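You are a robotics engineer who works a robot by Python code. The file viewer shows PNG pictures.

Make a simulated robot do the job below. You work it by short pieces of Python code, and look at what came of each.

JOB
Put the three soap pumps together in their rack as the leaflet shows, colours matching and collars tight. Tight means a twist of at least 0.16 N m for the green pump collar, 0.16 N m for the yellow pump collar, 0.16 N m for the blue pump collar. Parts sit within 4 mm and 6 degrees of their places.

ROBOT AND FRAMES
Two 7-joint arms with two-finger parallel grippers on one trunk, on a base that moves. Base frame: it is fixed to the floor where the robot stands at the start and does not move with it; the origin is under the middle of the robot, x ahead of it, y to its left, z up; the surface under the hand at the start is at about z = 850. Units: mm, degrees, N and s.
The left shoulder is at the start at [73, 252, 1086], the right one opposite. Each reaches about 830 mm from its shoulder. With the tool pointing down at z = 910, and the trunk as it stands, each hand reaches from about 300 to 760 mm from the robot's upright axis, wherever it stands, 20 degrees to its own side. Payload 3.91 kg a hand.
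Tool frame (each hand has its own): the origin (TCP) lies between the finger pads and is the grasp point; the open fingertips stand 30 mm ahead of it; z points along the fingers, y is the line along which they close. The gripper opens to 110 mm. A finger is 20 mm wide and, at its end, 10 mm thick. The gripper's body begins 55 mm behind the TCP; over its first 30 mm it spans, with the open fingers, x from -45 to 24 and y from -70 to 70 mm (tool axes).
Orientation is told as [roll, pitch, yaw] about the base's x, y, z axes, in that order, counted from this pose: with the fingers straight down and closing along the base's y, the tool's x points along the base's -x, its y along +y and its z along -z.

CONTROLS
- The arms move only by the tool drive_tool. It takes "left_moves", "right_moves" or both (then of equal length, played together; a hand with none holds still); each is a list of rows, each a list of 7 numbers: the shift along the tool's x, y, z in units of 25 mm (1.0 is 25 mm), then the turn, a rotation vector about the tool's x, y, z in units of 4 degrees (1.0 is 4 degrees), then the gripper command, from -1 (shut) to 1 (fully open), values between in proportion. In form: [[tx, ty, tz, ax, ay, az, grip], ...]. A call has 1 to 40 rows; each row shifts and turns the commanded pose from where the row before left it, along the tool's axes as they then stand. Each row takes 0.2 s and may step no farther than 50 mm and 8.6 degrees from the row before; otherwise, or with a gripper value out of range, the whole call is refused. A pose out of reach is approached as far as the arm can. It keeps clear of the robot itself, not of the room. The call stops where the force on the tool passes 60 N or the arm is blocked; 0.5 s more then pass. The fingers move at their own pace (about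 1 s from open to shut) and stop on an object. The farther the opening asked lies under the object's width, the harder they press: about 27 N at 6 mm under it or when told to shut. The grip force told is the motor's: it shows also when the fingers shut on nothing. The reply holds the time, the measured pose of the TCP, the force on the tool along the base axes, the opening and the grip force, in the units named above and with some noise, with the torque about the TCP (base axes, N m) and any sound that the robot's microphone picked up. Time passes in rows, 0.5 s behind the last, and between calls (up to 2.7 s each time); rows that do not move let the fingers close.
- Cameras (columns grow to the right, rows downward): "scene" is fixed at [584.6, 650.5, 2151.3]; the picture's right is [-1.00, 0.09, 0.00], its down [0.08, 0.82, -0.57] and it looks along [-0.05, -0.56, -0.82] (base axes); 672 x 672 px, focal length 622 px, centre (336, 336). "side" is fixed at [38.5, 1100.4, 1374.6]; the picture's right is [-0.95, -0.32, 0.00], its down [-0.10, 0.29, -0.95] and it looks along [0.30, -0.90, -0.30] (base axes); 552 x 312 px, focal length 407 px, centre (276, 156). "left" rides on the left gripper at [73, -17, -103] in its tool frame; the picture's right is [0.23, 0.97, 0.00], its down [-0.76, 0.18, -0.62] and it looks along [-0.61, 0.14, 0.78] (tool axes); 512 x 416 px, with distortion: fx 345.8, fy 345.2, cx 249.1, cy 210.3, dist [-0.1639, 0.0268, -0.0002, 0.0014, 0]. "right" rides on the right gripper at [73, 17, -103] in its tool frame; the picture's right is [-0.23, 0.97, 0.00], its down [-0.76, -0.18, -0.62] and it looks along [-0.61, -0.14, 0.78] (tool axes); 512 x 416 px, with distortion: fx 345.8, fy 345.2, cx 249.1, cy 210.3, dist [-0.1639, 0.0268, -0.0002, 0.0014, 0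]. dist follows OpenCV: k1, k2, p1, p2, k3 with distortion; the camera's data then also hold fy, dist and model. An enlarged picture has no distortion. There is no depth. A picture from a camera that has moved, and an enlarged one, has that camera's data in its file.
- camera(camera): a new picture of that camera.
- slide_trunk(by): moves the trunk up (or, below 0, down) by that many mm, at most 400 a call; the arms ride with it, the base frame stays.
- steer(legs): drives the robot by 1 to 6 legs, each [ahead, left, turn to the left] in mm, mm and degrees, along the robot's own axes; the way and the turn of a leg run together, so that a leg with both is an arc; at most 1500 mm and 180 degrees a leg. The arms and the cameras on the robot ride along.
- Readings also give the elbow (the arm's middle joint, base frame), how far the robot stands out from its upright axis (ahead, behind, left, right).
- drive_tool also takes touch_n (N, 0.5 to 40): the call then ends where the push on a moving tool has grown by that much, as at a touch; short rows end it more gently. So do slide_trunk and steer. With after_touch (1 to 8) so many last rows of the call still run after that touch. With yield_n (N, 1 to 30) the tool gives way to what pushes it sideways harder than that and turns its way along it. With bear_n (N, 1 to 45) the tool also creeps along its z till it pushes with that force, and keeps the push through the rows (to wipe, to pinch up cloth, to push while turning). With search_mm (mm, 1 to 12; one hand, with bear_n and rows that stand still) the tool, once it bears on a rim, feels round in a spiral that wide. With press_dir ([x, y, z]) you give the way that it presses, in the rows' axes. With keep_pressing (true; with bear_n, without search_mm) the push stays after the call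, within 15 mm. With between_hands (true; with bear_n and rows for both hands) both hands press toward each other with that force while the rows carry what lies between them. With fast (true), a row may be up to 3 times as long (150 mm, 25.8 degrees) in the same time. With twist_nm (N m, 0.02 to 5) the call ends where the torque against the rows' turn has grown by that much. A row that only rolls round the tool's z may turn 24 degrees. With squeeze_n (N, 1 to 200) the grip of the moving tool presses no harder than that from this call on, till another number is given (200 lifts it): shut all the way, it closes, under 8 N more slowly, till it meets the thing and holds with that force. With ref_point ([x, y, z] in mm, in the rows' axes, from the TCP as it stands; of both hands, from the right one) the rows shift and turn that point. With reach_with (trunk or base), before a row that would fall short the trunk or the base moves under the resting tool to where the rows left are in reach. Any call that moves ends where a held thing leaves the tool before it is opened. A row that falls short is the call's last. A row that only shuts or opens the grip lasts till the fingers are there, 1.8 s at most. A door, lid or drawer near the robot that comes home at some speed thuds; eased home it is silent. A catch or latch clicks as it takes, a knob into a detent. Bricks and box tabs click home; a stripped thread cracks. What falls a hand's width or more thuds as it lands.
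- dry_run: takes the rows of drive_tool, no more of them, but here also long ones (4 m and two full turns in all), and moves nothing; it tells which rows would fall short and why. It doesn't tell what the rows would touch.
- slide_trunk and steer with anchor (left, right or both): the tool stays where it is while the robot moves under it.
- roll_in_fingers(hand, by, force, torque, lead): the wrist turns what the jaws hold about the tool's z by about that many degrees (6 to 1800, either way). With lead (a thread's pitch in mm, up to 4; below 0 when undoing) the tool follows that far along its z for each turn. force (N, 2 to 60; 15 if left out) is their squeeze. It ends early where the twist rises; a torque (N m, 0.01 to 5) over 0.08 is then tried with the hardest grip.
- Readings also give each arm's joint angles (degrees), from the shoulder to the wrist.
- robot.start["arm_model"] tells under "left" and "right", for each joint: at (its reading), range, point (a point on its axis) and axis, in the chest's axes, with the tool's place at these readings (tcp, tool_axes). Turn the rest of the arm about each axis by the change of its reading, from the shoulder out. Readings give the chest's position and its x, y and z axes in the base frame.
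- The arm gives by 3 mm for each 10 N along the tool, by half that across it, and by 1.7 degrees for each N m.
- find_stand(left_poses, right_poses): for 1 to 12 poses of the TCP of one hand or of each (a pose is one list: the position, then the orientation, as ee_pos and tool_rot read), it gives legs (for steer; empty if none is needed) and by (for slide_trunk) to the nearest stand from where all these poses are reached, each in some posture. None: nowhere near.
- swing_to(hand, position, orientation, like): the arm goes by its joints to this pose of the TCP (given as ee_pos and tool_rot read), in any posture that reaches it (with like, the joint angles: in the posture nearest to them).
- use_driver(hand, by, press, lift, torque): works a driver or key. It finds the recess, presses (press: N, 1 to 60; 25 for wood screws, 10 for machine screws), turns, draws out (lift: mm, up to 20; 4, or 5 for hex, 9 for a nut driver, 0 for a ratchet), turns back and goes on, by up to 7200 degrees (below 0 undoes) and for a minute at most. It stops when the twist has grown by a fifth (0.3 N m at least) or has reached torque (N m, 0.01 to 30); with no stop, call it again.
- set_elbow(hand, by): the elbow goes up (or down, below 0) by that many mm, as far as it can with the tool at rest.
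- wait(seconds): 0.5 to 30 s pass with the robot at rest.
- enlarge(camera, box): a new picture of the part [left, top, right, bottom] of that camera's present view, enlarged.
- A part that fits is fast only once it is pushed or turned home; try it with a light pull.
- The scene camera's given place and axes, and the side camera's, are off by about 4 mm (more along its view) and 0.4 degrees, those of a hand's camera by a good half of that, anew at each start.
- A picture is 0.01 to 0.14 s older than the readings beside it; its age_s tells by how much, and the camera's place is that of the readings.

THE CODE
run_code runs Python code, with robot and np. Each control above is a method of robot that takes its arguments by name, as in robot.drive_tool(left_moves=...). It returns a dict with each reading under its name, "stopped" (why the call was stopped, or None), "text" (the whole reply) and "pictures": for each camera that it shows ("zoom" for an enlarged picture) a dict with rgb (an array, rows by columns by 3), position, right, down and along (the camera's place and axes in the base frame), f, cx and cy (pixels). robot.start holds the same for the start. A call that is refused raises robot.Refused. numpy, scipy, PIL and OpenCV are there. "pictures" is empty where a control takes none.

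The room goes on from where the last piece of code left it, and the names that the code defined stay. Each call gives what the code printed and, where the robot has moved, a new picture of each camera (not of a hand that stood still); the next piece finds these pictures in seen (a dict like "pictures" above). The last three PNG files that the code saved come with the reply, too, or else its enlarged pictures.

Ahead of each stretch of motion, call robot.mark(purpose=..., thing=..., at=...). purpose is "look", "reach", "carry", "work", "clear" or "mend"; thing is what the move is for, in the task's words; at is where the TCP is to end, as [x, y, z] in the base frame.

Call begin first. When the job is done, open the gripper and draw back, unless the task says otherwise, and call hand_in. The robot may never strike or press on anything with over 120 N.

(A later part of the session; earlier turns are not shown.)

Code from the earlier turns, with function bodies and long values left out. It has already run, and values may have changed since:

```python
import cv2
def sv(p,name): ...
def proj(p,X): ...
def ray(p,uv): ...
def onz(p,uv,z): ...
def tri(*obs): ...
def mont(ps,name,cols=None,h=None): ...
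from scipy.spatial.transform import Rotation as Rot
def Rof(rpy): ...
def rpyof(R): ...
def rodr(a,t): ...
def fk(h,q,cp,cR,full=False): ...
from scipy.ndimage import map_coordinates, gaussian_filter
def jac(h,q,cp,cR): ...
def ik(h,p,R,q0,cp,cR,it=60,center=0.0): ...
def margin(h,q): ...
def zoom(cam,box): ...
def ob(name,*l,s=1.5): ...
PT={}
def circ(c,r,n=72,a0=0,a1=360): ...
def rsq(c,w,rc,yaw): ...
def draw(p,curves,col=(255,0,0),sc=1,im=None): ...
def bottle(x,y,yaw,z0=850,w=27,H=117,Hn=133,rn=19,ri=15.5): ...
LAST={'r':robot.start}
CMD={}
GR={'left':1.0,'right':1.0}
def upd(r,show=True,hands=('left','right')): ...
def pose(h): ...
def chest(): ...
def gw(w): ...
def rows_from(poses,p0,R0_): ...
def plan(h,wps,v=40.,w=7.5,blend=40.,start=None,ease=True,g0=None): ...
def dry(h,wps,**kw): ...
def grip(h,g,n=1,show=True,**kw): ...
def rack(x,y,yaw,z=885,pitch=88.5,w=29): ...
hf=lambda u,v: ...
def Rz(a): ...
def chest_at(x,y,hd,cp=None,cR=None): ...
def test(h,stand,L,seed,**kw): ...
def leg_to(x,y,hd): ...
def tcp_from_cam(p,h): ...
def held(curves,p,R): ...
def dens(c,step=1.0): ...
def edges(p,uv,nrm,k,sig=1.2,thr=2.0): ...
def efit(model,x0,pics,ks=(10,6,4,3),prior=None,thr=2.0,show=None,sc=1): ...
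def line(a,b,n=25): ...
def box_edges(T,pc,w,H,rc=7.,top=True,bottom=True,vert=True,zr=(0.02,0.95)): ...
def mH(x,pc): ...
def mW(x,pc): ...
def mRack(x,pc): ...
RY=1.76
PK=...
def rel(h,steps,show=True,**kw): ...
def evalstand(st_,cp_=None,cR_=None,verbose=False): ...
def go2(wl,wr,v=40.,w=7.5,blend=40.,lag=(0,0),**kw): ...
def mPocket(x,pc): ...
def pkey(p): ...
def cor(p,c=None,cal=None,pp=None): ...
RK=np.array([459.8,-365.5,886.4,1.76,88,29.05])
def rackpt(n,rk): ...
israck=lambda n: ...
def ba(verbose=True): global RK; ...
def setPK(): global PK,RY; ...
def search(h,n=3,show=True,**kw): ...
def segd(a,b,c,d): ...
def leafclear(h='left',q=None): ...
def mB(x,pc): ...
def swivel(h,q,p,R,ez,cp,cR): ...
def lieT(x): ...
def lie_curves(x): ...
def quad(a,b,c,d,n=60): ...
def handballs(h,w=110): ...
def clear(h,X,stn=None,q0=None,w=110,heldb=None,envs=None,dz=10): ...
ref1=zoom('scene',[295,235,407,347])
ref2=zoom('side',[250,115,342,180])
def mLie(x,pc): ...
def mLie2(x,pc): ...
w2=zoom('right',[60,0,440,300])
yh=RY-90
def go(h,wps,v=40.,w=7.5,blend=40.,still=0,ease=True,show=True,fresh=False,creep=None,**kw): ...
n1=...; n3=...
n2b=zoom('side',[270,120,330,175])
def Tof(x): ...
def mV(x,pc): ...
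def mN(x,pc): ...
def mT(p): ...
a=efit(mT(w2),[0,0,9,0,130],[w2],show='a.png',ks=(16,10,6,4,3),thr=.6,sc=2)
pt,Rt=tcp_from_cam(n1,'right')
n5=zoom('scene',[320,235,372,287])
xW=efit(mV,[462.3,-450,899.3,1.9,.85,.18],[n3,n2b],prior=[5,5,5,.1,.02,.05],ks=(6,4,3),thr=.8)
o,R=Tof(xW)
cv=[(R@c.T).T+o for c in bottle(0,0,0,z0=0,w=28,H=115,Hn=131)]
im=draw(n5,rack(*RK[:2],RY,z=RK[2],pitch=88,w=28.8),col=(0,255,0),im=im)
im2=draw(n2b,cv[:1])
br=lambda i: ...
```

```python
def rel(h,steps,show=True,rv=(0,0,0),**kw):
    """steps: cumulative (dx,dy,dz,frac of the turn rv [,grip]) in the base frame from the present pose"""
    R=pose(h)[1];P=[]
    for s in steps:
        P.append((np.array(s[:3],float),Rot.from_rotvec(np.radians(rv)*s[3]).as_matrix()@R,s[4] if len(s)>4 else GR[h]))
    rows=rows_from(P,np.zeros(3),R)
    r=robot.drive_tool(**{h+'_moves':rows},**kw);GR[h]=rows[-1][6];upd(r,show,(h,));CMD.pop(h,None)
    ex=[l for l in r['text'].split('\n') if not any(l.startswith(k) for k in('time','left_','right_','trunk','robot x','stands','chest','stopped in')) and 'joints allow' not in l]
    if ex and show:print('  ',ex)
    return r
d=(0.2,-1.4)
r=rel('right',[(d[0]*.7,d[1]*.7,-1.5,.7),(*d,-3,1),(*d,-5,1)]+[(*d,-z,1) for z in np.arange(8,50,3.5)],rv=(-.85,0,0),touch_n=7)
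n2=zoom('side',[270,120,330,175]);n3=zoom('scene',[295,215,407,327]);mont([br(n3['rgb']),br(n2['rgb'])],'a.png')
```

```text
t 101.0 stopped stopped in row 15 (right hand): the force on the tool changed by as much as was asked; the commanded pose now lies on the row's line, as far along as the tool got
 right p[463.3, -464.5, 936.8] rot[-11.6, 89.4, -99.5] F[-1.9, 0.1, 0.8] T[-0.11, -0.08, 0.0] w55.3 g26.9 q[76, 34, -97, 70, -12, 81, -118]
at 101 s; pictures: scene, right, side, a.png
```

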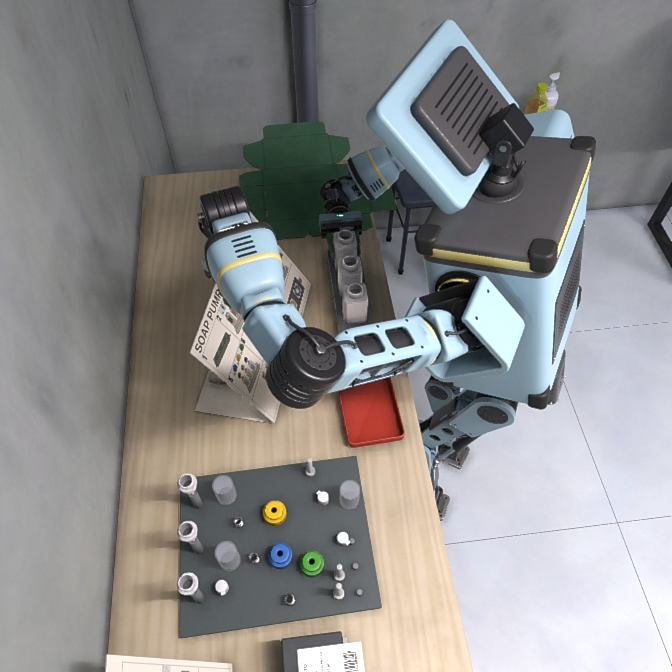

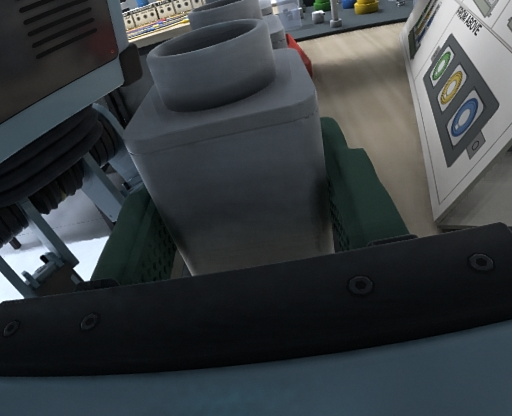

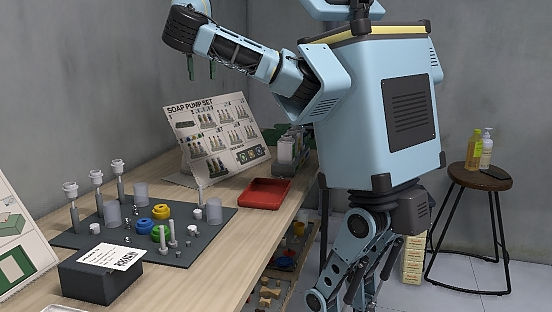

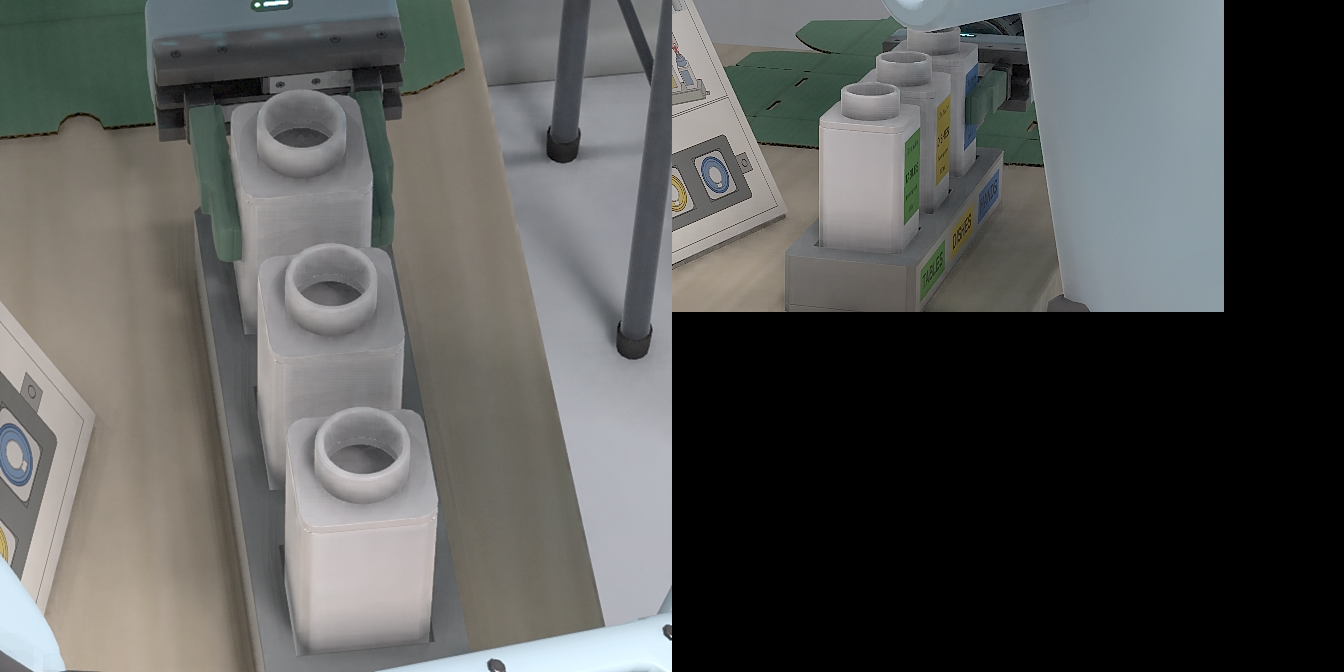

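```python
robot.mark(purpose='clear',thing='blue bottle',at=[230,-720,1040])
grip('right',gw(82),show=False)
CMD['right']=(pose('right')[0],np.array([0,90,yh]))
W=[([465.5,-550,950],[0,90,yh],None),([400,-640,1020],[0,65,-85],None),([230,-720,1040],[0,35,-75],None)]
r=dry('right',W,blend=[25,60])
if 'every row' in r['text']: go('right',W,blend=[25,60])
ref1=zoom('scene',[295,225,407,337]);ref2=zoom('side',[262,118,330,178])
NK={}
for k in 'GYB': NK[k]=efit(mN,[*PK[k],858,RY],[ref1]+([ref2] if k=='G' else []),ks=(5,3),thr=.8,prior=[2,2,.05,1])
def cyl(o,ax,r,z0,z1,pc,n=20):
    """two silhouette lines of a cylinder"""
    c=pc['position']-o;c=c-ax*(c@ax);D=np.linalg.norm(c);e1=c/D;e2=np.cross(ax,e1);a=np.arccos(r/D)
    return [line(o+r*(np.cos(a)*e1+s*np.sin(a)*e2)+ax*z0,o+r*(np.cos(a)*e1+s*np.sin(a)*e2)+ax*z1,n) for s in(1,-1)]
def arc(o,ax,r,z,pc,a0=-180,a1=180,n=40):
    """angle 0 faces the camera"""
    c=pc['position']-o;c=c-ax*(c@ax);e1=c/np.linalg.norm(c);e2=np.cross(ax,e1);a=np.radians(np.linspace(a0,a1,n))[:,None]
    return o+ax*z+r*(np.cos(a)*e1+np.sin(a)*e2)
UP=np.array([0,0,1.])
s5=zoom('side',[56,176,100,212]);q5=zoom('scene',[166,566,212,612])
def mBody(x,pc):
    o=np.array(x[:3]);ro,ri,rf,z1,z2,rc,z3=x[3:10]
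    L=[arc(o,UP,ri,0,pc,-70,70),arc(o,UP,ro,0,pc,110,250),arc(o,UP,rf,z2,pc,-75,75)]
    if pc['cam']=='side':L+=cyl(o,UP,ro,-1,-4,pc,6)+cyl(o,UP,rc,-19,z3+2,pc)+[arc(o,UP,rf,z1,pc,-70,70),arc(o,UP,ro,z1,pc,-70,70),arc(o,UP,rc,z3,pc,-60,60)]
    else:L+=[arc(o,UP,ri,0,pc,110,250),arc(o,UP,rf,z1,pc,110,250)]
    return L
xb=efit(mBody,[*PT['body3'],14,12.5,18.5,-8,-11,14,-29],[s5,q5],show='a.png',ks=(10,6,4),thr=.6)
mont([br(ref1['rgb']),br(ref2['rgb'])],'b.png')
```

```text
12 every row is in reach
t 104.5 stopped None
 right p[230.0, -719.8, 1044.5] rot[-0.1, 34.2, -75.1] F[-0.9, -0.9, 0.2] T[0.01, 0.0, 0.03] w82.7 g0.0 q[107, 82, -98, 101, -60, 100, -115]
  off [0.  0.2 4.5] rows 12 elbow [-39.0, -736.2, 1229.3]
fit [ 456.87 -276.8   858.02    1.85] n 173 med 0.25 inl 0.87
fit [ 460.21 -364.9   858.      2.13] n 101 med 0.24 inl 0.94
fit [ 463.35 -452.44  858.      1.34] n 86 med 0.26 inl 0.81
fit [828.06 361.51 994.45  13.86  12.38  18.68 -10.1  -12.22  14.31 -32.4 ] n 394 med 0.23 inl 0.95
at 105 s; pictures: scene, right, side, a.png, b.png
```

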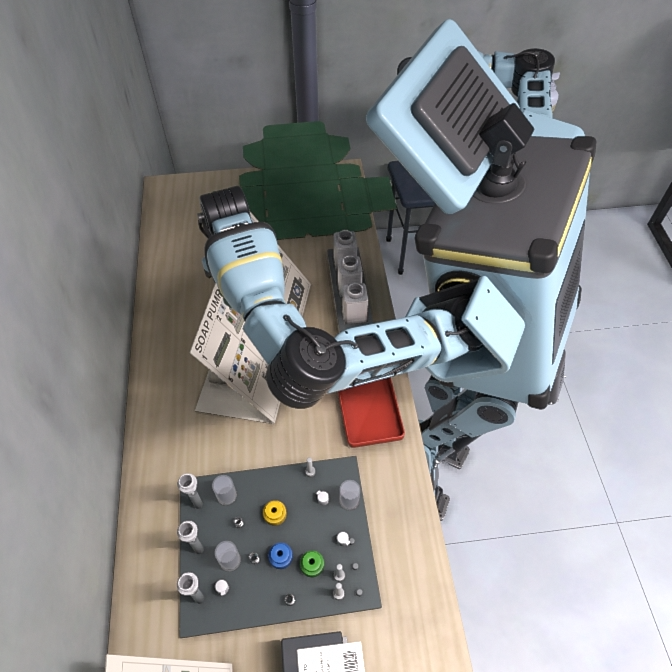

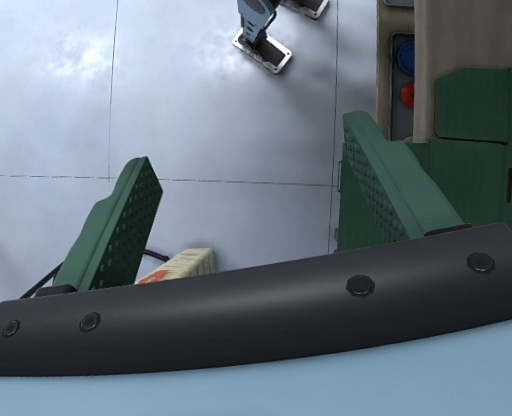

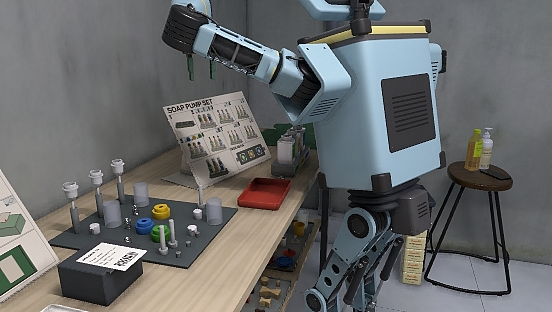

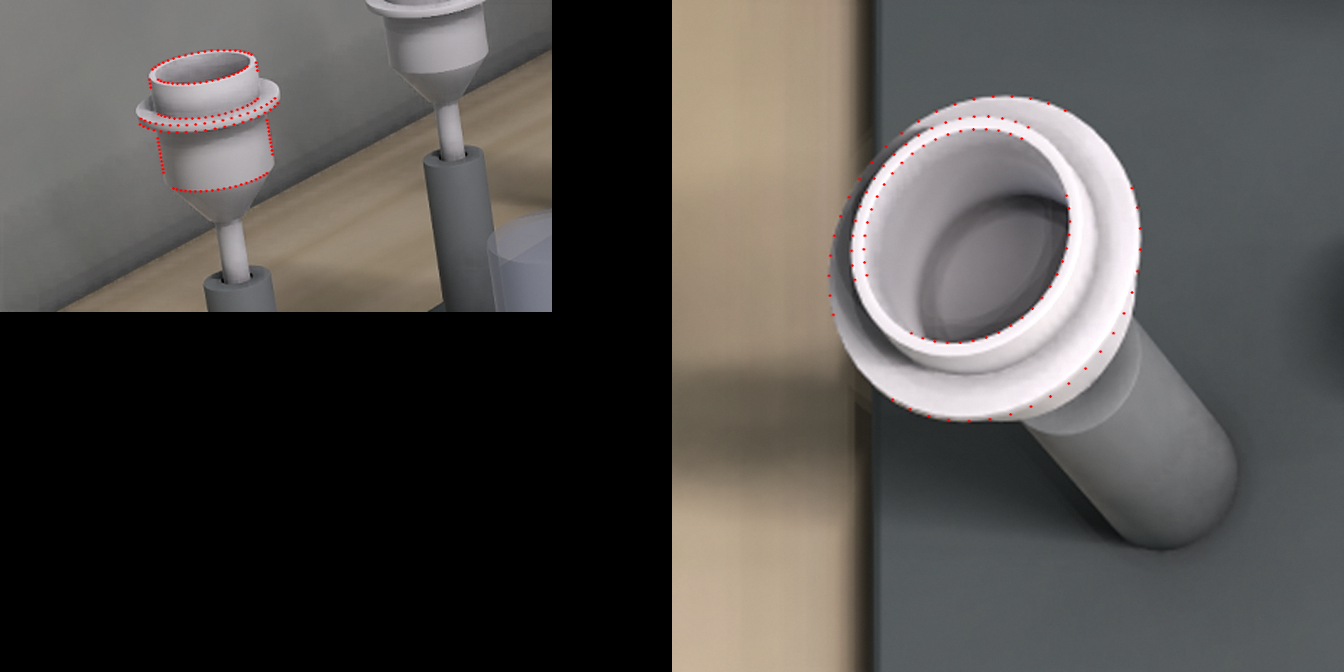

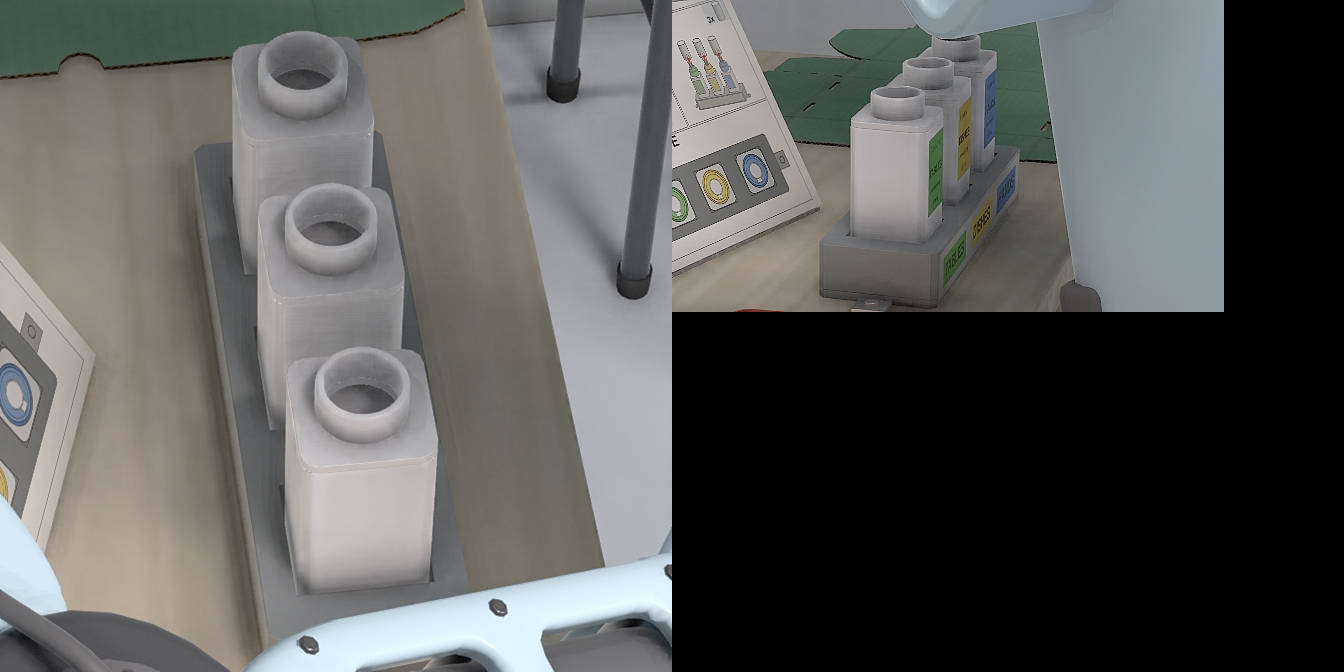

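```python
def zat(cam,X,size,ref=None):
    """enlarged picture around the 3-D point X, about size mm wide"""
    p=dict(robot.camera(camera=cam)['pictures'][cam]);p['cam']=cam;pc=cor(p);uv=proj(pc,X)[0]
    D=(np.array(X)-pc['position'])@pc['along'];hw=size/2*p['f']/D;H,W=p['rgb'].shape[:2];hh=hw*H/W
    u=np.clip(uv[0],hw,W-hw);v=np.clip(uv[1],hh,H-hh)
    return zoom(cam,[u-hw,v-hh,u+hw,v+hh])
def mBodyH(x,pc):
    o=np.array(x[:3]);return [arc(o,UP,12.4,0,pc,n=70),arc(o,UP,13.9,0,pc,110,250),arc(o,UP,18.7,-12.2,pc,-70,70),arc(o,UP,18.7,-10.1,pc,80,120,12),arc(o,UP,18.7,-10.1,pc,-120,-80,12)]
robot.mark(purpose='reach',thing='pump body',at=[836,172,1016])
CMD.pop('left',None)
b=PT['body1'];W=[([800,120,1190],[0,0,-25],gw(50)),([b[0],b[1],1100],[0,0,-20],gw(46)),([b[0],b[1],1058],[0,0,-20],gw(46))]
_,X=plan('left',W,blend=[70,20]);clear('left',X,w=55)
go('left',W,blend=[70,20],creep=np.array([0,0,-14]))
hz=zat('left',b,70);pt,Rt=tcp_from_cam(hz,'left')
x=efit(mBodyH,b,[hz],show='a.png',ks=(20,12,6,4),thr=.6,sc=2);print(pt,x-pt)
```

```text
clear {} margin (2, 6) q [ 130   82 -117   76   94  -89    3]
t 107.9 stopped None
 left p[835.8, 172.9, 1044.8] rot[0.1, 0.0, -19.9] F[1.2, -0.3, -0.5] T[0.0, 0.01, 0.04] w46.6 g0.1 q[127, 82, -117, 76, 94, -87, 4]
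  off [-0.7  0.6  0.8] rows 15 elbow [542.4, 266.8, 1249.4]
fit [838.37 172.69 993.95] n 130 med 0.36 inl 0.97
[ 836.4  173.4 1043.1] [  2.   -0.7 -49.1]
at 108 s; pictures: scene, left, side, a.png
```

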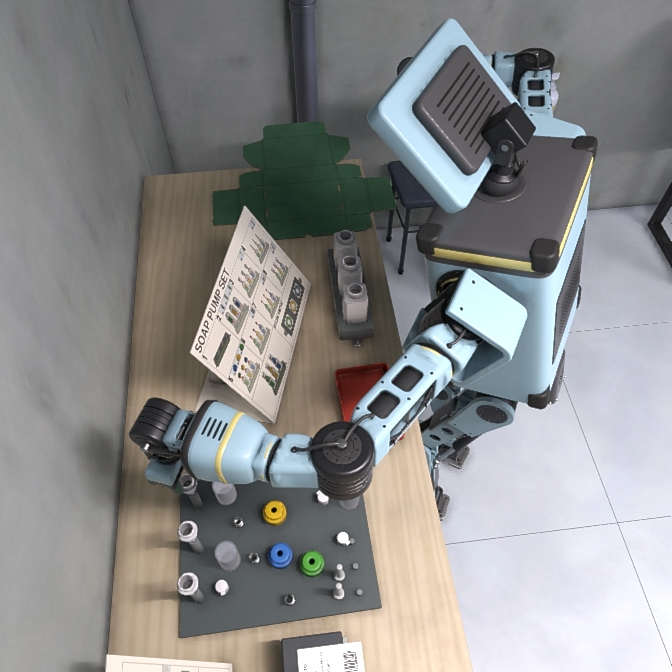

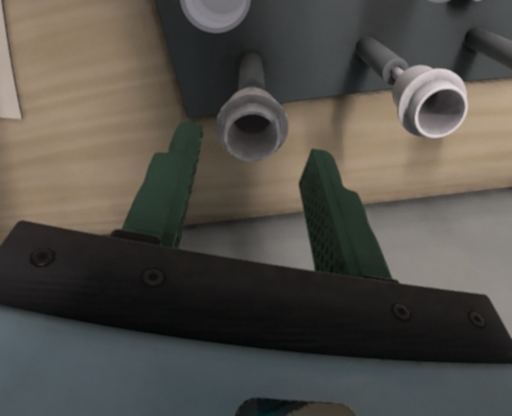

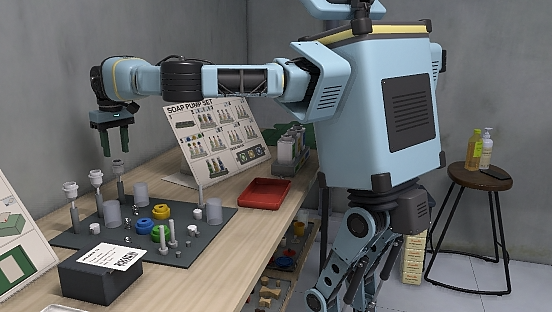

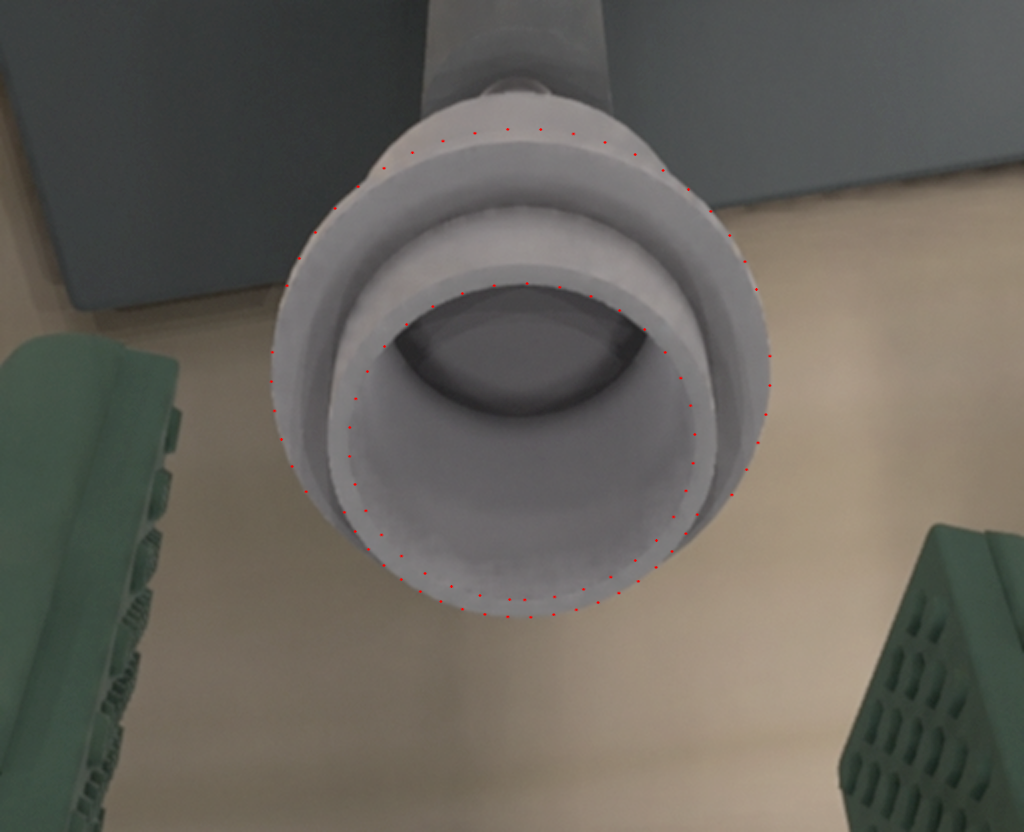

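```python
pc=cor(hz)
def intool(p,uv,z,h='left'):
    pt,Rt=tcp_from_cam(p,h);pc=cor(p);o=Rt.T@(pc['position']-pt);d=Rt.T@ray(pc,uv);return o+d*(z-o[2])/d[2]
for z in (28,30,32):
    print(z,[intool(hz,(u/2,v/2),z) for u,v in [(178,360),(937,525),(840,770)]])
fz=zoom('side',[85,110,145,175]);
cv=[(Rt@np.array([[10,s*23.3,-40],[10,s*23.3,30],[-10,s*23.3,30],[-10,s*23.3,-40]]).T).T+pt for s in(1,-1)]
mont([draw(fz,cv+[circ(PT['body1'],14)],sc=2)],'a.png')
f1=zoom('left',[160,105,230,160]);f2=zoom('left',[280,135,350,200]);mont([draw(f1,cv),draw(f2,cv)],'b.png')
```

```text
28 [array([  9.2, -24.3,  28. ]), array([ 9. , 24.2, 28. ]), array([-10.3,  24.1,  28. ])]
30 [array([  8.2, -24.3,  30. ]), array([ 8. , 24.8, 30. ]), array([-11.5,  24.7,  30. ])]
32 [array([  7.3, -24.4,  32. ]), array([ 7.1, 25.5, 32. ]), array([-12.8,  25.3,  32. ])]
at 108 s; pictures: a.png, b.png
```

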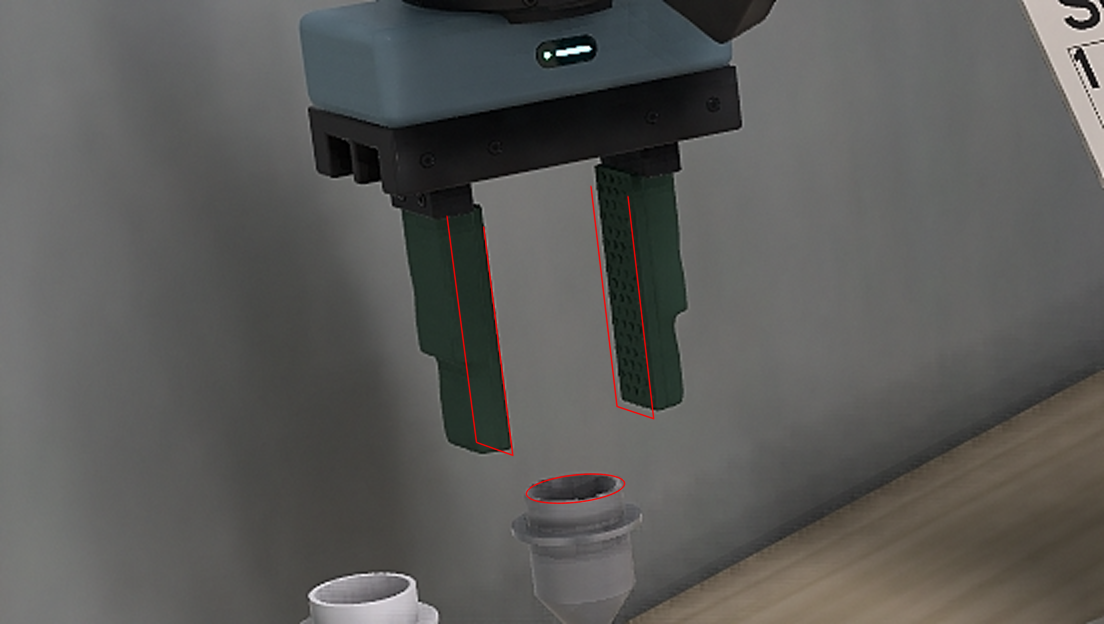

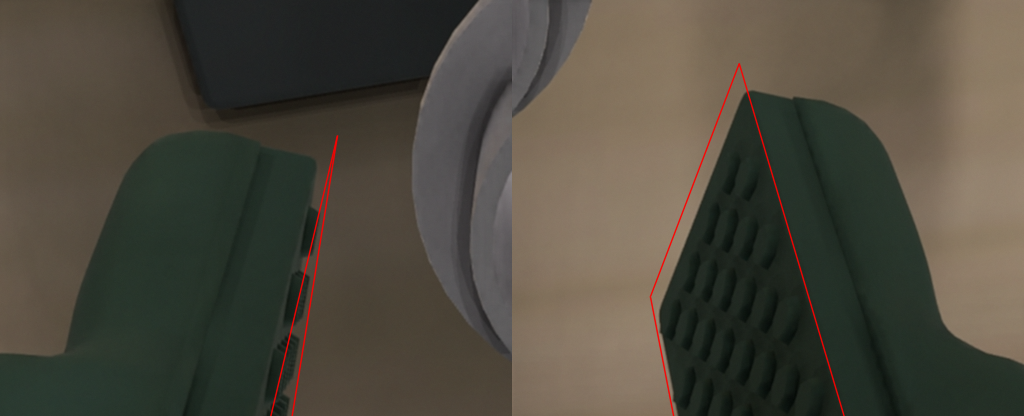

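```python
tg=np.array([837.7,172.5])
r=go('left',[([*tg,1030],[0,0,-20],gw(36)),([*tg,1020],[0,0,-20],gw(33)),([*tg,1009],[0,0,-20],gw(33))],v=4,ease=False,blend=2,touch_n=3)
hz=zat('left',[*tg,994],70);pt,Rt=tcp_from_cam(hz,'left')
x=efit(mBodyH,[*tg,994],[hz],show='a.png',ks=(20,12,6,4),thr=.6,sc=2);print(pt,Rt.T@(x-pt))
```

```text
t 110.4 stopped stopped in row 9 (left hand): the force on the tool changed by as much as was asked; the commanded pose now lies on the row's line, as far along as the tool got
 left p[836.6, 173.1, 1015.8] rot[0.0, 0.1, -19.9] F[0.7, -0.5, -0.5] T[0.02, -0.01, 0.02] w34.0 g0.1 q[123, 82, -118, 76, 95, -82, 3]
fit [836.91 171.87 996.14] n 65 med 1.06 inl 0.57
[ 834.8  172.  1014.6] [-2.   0.6 18.5]
at 110 s; pictures: scene, left, side, a.png
```

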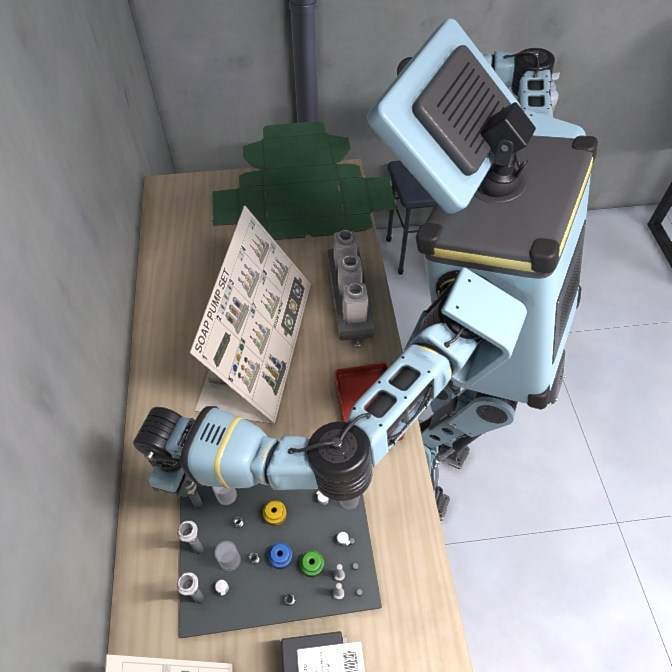

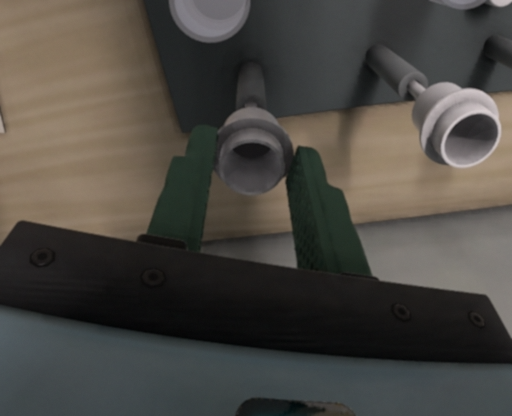

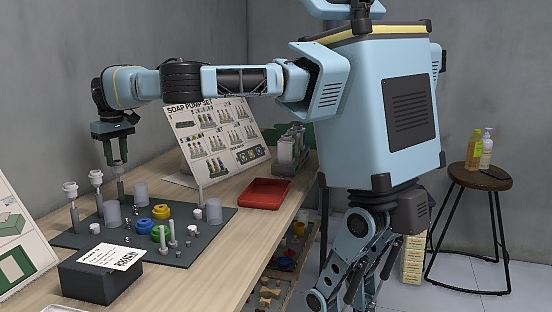

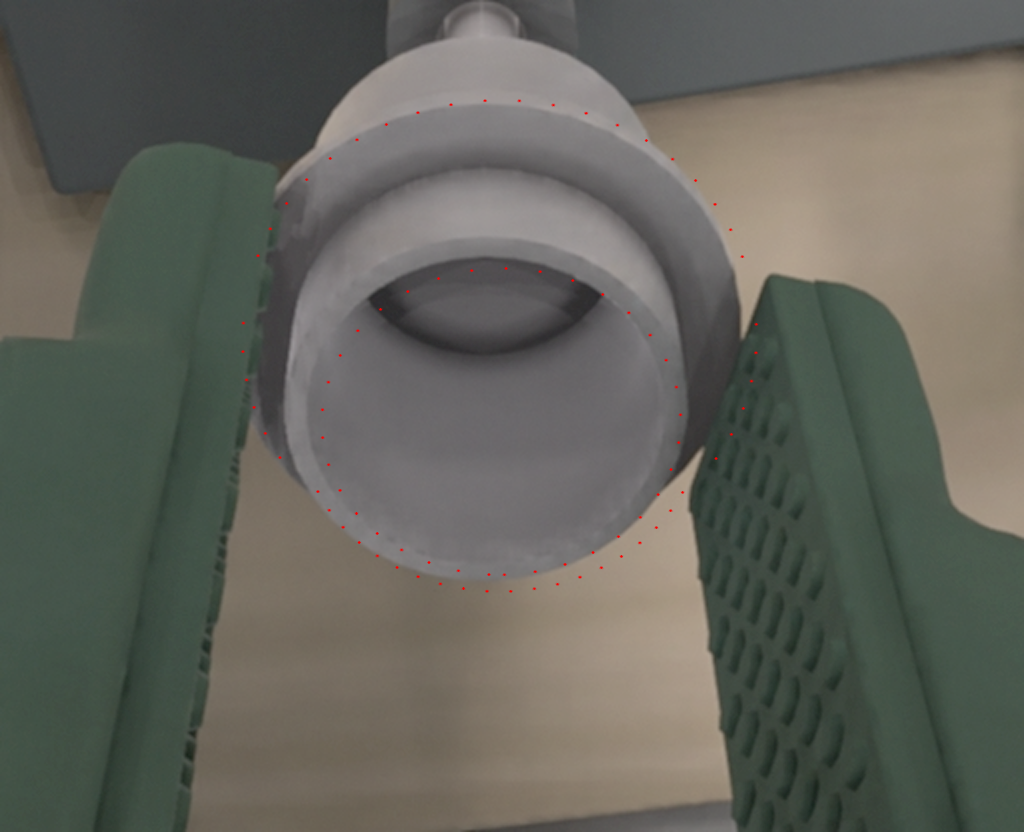

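```python
def maskf(p,w,h='left'):
    pt,Rt=tcp_from_cam(p,h);pc=cor(p);m=np.ones(p['rgb'].shape[:2],np.uint8)
    for s in(1,-1):
        P=np.array([(x,s*y,z) for x in(-11,10.5) for y in(w/2-.4,w/2+16) for z in(-45,29.5)])
        cv2.fillConvexPoly(m,cv2.convexHull(np.clip(proj(pc,P@Rt.T+pt),-3000,3000).astype(np.int32)),0)
    p['mask']=m>0;return p
def coarse(model,x0,p,rng=5,step=.5,dims=(0,1)):
    pc=cor(p);x0=np.array(x0,float);g=[gaussian_filter(p['rgb'][...,c].astype(float),1.6) for c in range(3)]
    GX=[np.gradient(a,axis=1) for a in g];GY=[np.gradient(a,axis=0) for a in g];best=(-1,None);H,W=g[0].shape
    for a in np.arange(-rng,rng+.01,step):
        for b in np.arange(-rng,rng+.01,step):
            x=x0.copy();x[dims[0]]+=a;x[dims[1]]+=b;L=[proj(pc,c) for c in model(x,pc)];uv=np.vstack(L);tg=np.vstack([np.gradient(l,axis=0) for l in L])
            n=np.c_[-tg[:,1],tg[:,0]]/(np.linalg.norm(tg,axis=1,keepdims=True)+1e-9);i=np.clip(uv[:,1].astype(int),0,H-1);j=np.clip(uv[:,0].astype(int),0,W-1)
            s=np.sqrt(sum((gx[i,j]*n[:,0]+gy[i,j]*n[:,1])**2 for gx,gy in zip(GX,GY)))
            if p.get('mask') is not None:s=s*p['mask'][i,j]
            s=np.minimum(s,4).sum()
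            if s>best[0]:best=(s,x)
    return best[1]
def hfit(model,X,size,w=None,show='a.png',rng=5,prior=None,x0=None,at=None,sc=1):
    hz=zat('left',X if at is None else at,size);maskf(hz,LAST['r']['left_width'] if w is None else w);pt,Rt=tcp_from_cam(hz,'left')
    x=coarse(model,X if x0 is None else x0,hz,rng);x=efit(model,x,[hz],show=show,ks=(8,5,3),thr=.6,prior=prior,sc=sc)
    print('  cam tcp',pt,'part-tcp',x[:3]-pt,'in tool',Rt.T@(x[:3]-pt));return x,pt,Rt,hz
grip('left',-1)
robot.mark(purpose='carry',thing='pump body',at=[463,-452,1020])
p0=pose('left')[0];CMD['left']=(np.r_[tg,p0[2]],np.array([0,0,-20.]))
r=go('left',[([*tg,1110],[0,0,-20],None)],v=16)
x,pt,Rt,hz=hfit(mBodyH,pose('left')[0]-[0,0,21],70)
sz=zat('side',pose('left')[0]-[0,0,90],330);mont([sz],'b.png')
```

```text
t 111.0 stopped None
 left p[836.5, 173.1, 1016.0] rot[0.1, 0.1, -19.9] F[1.0, 0.1, -0.2] T[0.06, -0.02, -0.04] w26.7 g27.2 q[123, 82, -118, 76, 95, -82, 3]
t 112.8 stopped None
 left p[838.6, 171.4, 1109.1] rot[0.1, 0.1, -19.9] F[-0.1, -0.5, -0.7] T[0.01, 0.01, -0.02] w26.7 g26.5 q[130, 81, -109, 74, 92, -97, 3]
  off [ 0.9 -1.1 -0.9] rows 8 elbow [544.7, 262.8, 1257.3]
fit [ 839.46  170.33 1088.  ] n 59 med 0.21 inl 0.93
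  cam tcp [ 837.   171.2 1108.4] part-tcp [  2.5  -0.9 -20.4] in tool [-2.6 -0.  20.4]
at 113 s; pictures: scene, left, side, a.png, b.png
```

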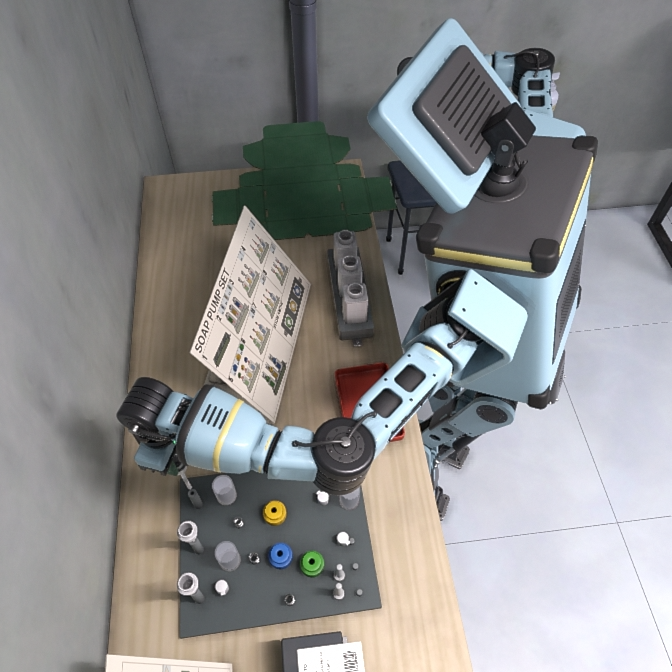

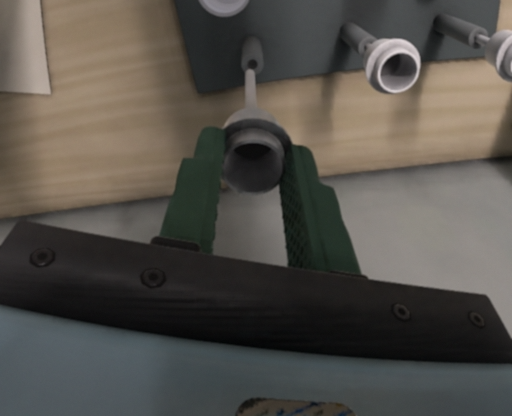

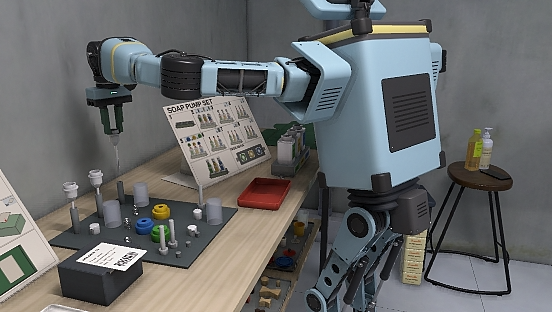

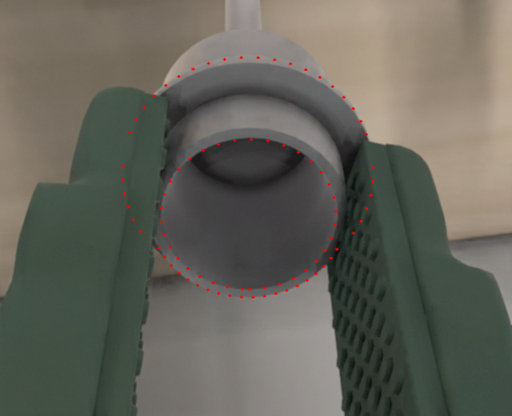

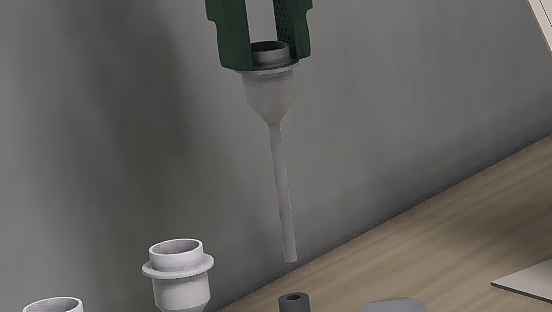

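```python
YR=RY-90
def over(k,off,yaw=None):
    """TCP xy that puts a part held at tool offset off over bottle k"""
    return NK[k][:2]-(Rof([0,0,YR if yaw is None else yaw])@np.array([off[0],off[1],0]))[:2]
def to_rack(t,zc,z_end,yaw=None,first=None):
    yaw=YR if yaw is None else yaw;y0=CMD['left'][1][2];f=lambda s:[0,0,y0+(yaw-y0)*s]
    W=([first] if first else [])+[([655,40,zc],f(.35),None),([580,-170,zc],f(.7),None),([*t,zc],f(1),None),([*t,z_end],f(1),None)]
    return W,([40] if first else [])+[120,100,min(20,(zc-z_end)/2)]
offB=Rt.T@(x[:3]-pt);t=over('B',offB);print(t)
W,bl=to_rack(t,1190,1078)
_,X=plan('left',W,v=38,blend=bl);clear('left',X,w=28,heldb=np.array([(0,0,z,6) for z in (60,90,120,150)]));r=dry('left',W,v=38,blend=bl)
if 'every row' in r['text']:
    go('left',W,v=38,blend=bl,creep=np.array([0,0,-14]))
    hz=zat('left',[*NK['B'][:2],1010],110);sz=zat('scene',[*NK['B'][:2],1010],200);mont([hz,sz],'a.png')
```

```text
[ 463.3 -449.8]
  clear {} margin (0, 1) q [108   1 -89  90  95 -91  31]
25 every row is in reach
t 118.9 stopped None
 left p[463.1, -448.4, 1061.0] rot[0.1, 0.0, -88.3] F[0.2, 0.7, 0.2] T[-0.01, 0.01, 0.0] w26.7 g27.2 q[120, -1, -105, 90, 107, -76, 29]
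  off [-0.2  1.4 -3. ] rows 28 elbow [576.5, -169.0, 1321.6]
at 119 s; pictures: scene, left, side, a.png
```

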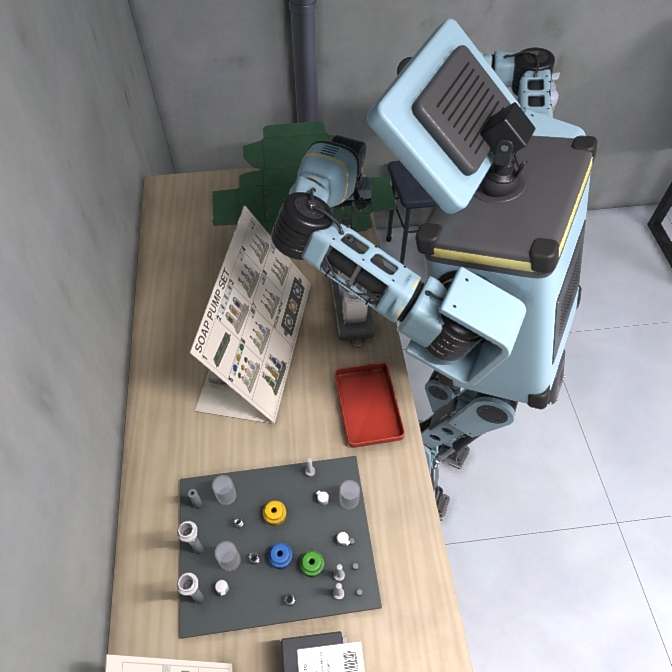

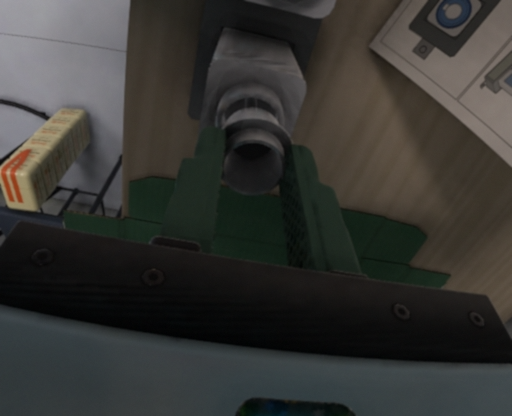

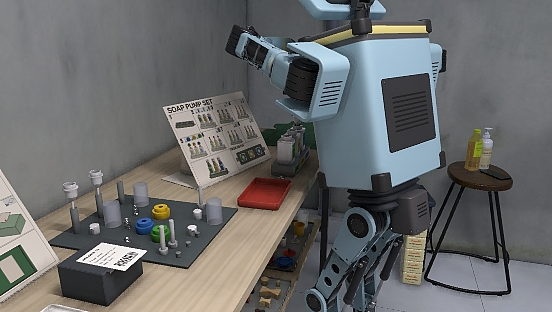

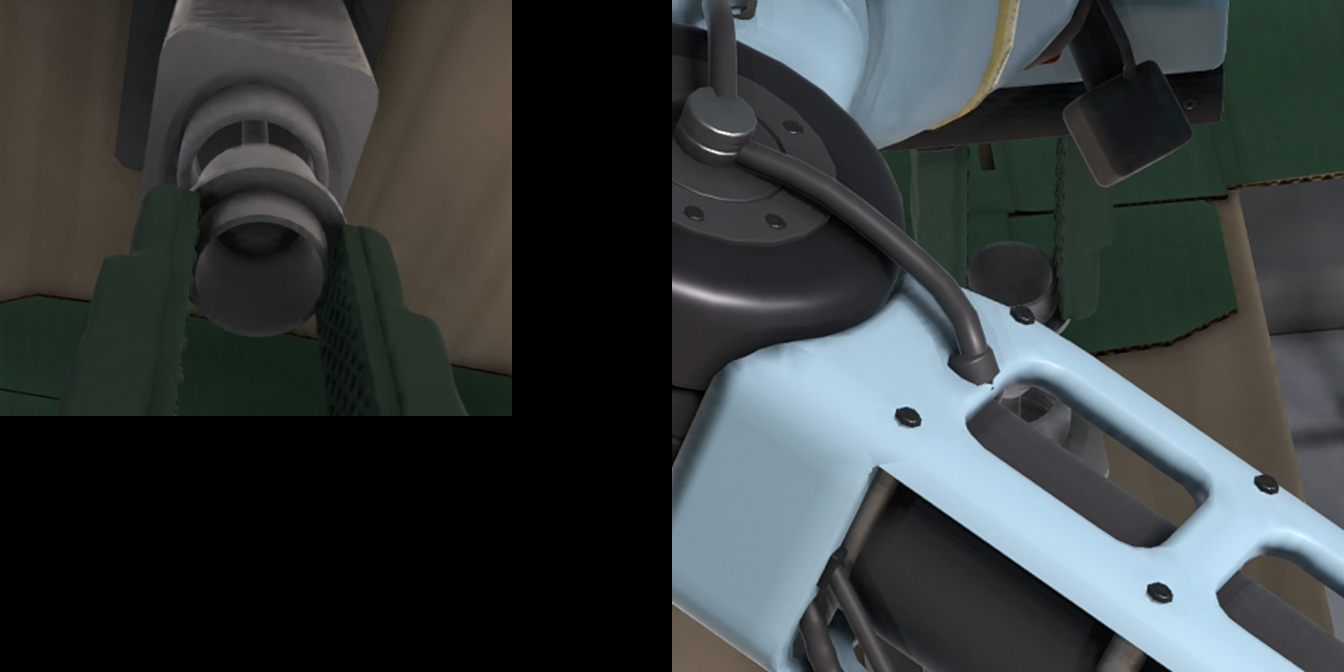

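```python
def mSh(x,pc):
    o=np.array(x[:3]);R=Rz(x[3]);W_=lambda l:(R@l.T).T+o   # o: centre of the shoulder
    return [W_(line([-19,28,0],[19,28,0],40)),W_(line([28,-12,0],[28,19,0],40)),W_(line([-28,-12,0],[-28,19,0],40)),arc(o,UP,19,0,pc,-80,80)]+box_edges((o-[0,0,115],R),pc,28.,115.,rc=8,top=False,bottom=False,zr=(.6,.95))
def fitsh(k,show='a.png',model=None):
    x,pt,Rt,hz=hfit(model or mSh,[*NK[k][:2],973],120,x0=[*NK[k][:2],973,RY],show=show,prior=[3,3,1.5,1],rng=4);return x,pt
xs,pt=fitsh('B')
x,pt,Rt,hz=hfit(mBodyH,pose('left')[0]+pose('left')[1]@offB,70,show='b.png',rng=3)
print('correction',xs[:2]-x[:2],'cup foot over neck',x[2]-32.4-(xs[2]+16))
```

```text
fit [ 462.88 -453.56  974.19    1.77] n 197 med 0.34 inl 0.99
  cam tcp [ 463.2 -448.6 1059.7] part-tcp [ -0.3  -5.  -85.5] in tool [-5.  -0.5 85.5]
fit [ 463.15 -450.37 1040.59] n 77 med 0.20 inl 1.00
  cam tcp [ 463.2 -448.6 1059.7] part-tcp [ -0.1  -1.8 -19.1] in tool [-1.8 -0.1 19.1]
correction [-0.3 -3.2] cup foot over neck 17.99899789412393
at 119 s; pictures: a.png, b.png
```

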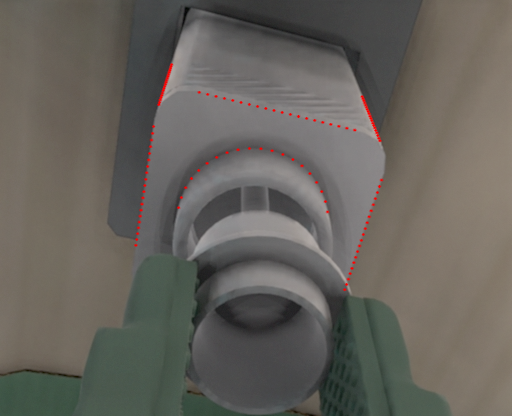

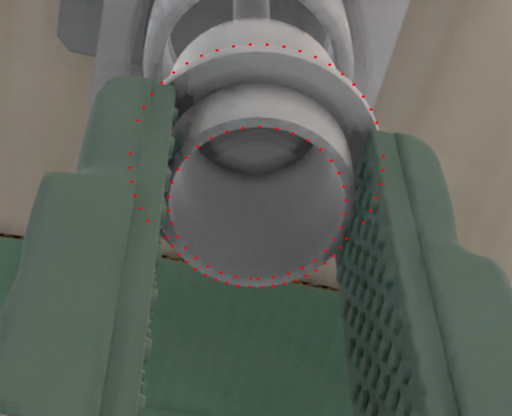

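```python
def sink(d,depth,step=4.,touch=4,lead=2,h='left',**kw):
    st=[(d[0]*(i+1)/lead,d[1]*(i+1)/lead,-2.*(i+1),0) for i in range(lead)]
    z=2.*lead
    while z<depth-1e-6:
        z=min(depth,z+step);st.append((*d,-z,0))
    z0=pose(h)[0][2];r=rel(h,st,touch_n=touch,**kw);print('  sank %.1f'%(z0-pose(h)[0][2]));return r
r=sink((-0.3,-2.0),44)
hz=zat('left',[*NK['B'][:2],995],100);sz=zat('side',[*NK['B'][:2],990],200);mont([br(hz['rgb']),br(sz['rgb'])],'a.png')
```

```text
t 121.9 stopped stopped in row 12 (left hand): the force on the tool changed by as much as was asked; the commanded pose now lies on the row's line, as far along as the tool got
 left p[461.8, -451.3, 1022.6] rot[0.1, 0.0, -88.3] F[0.2, 0.0, 0.2] T[-0.02, 0.0, -0.04] w26.7 g27.5 q[116, -2, -107, 90, 103, -73, 30]
  sank 38.4
at 122 s; pictures: scene, left, side, a.png
```

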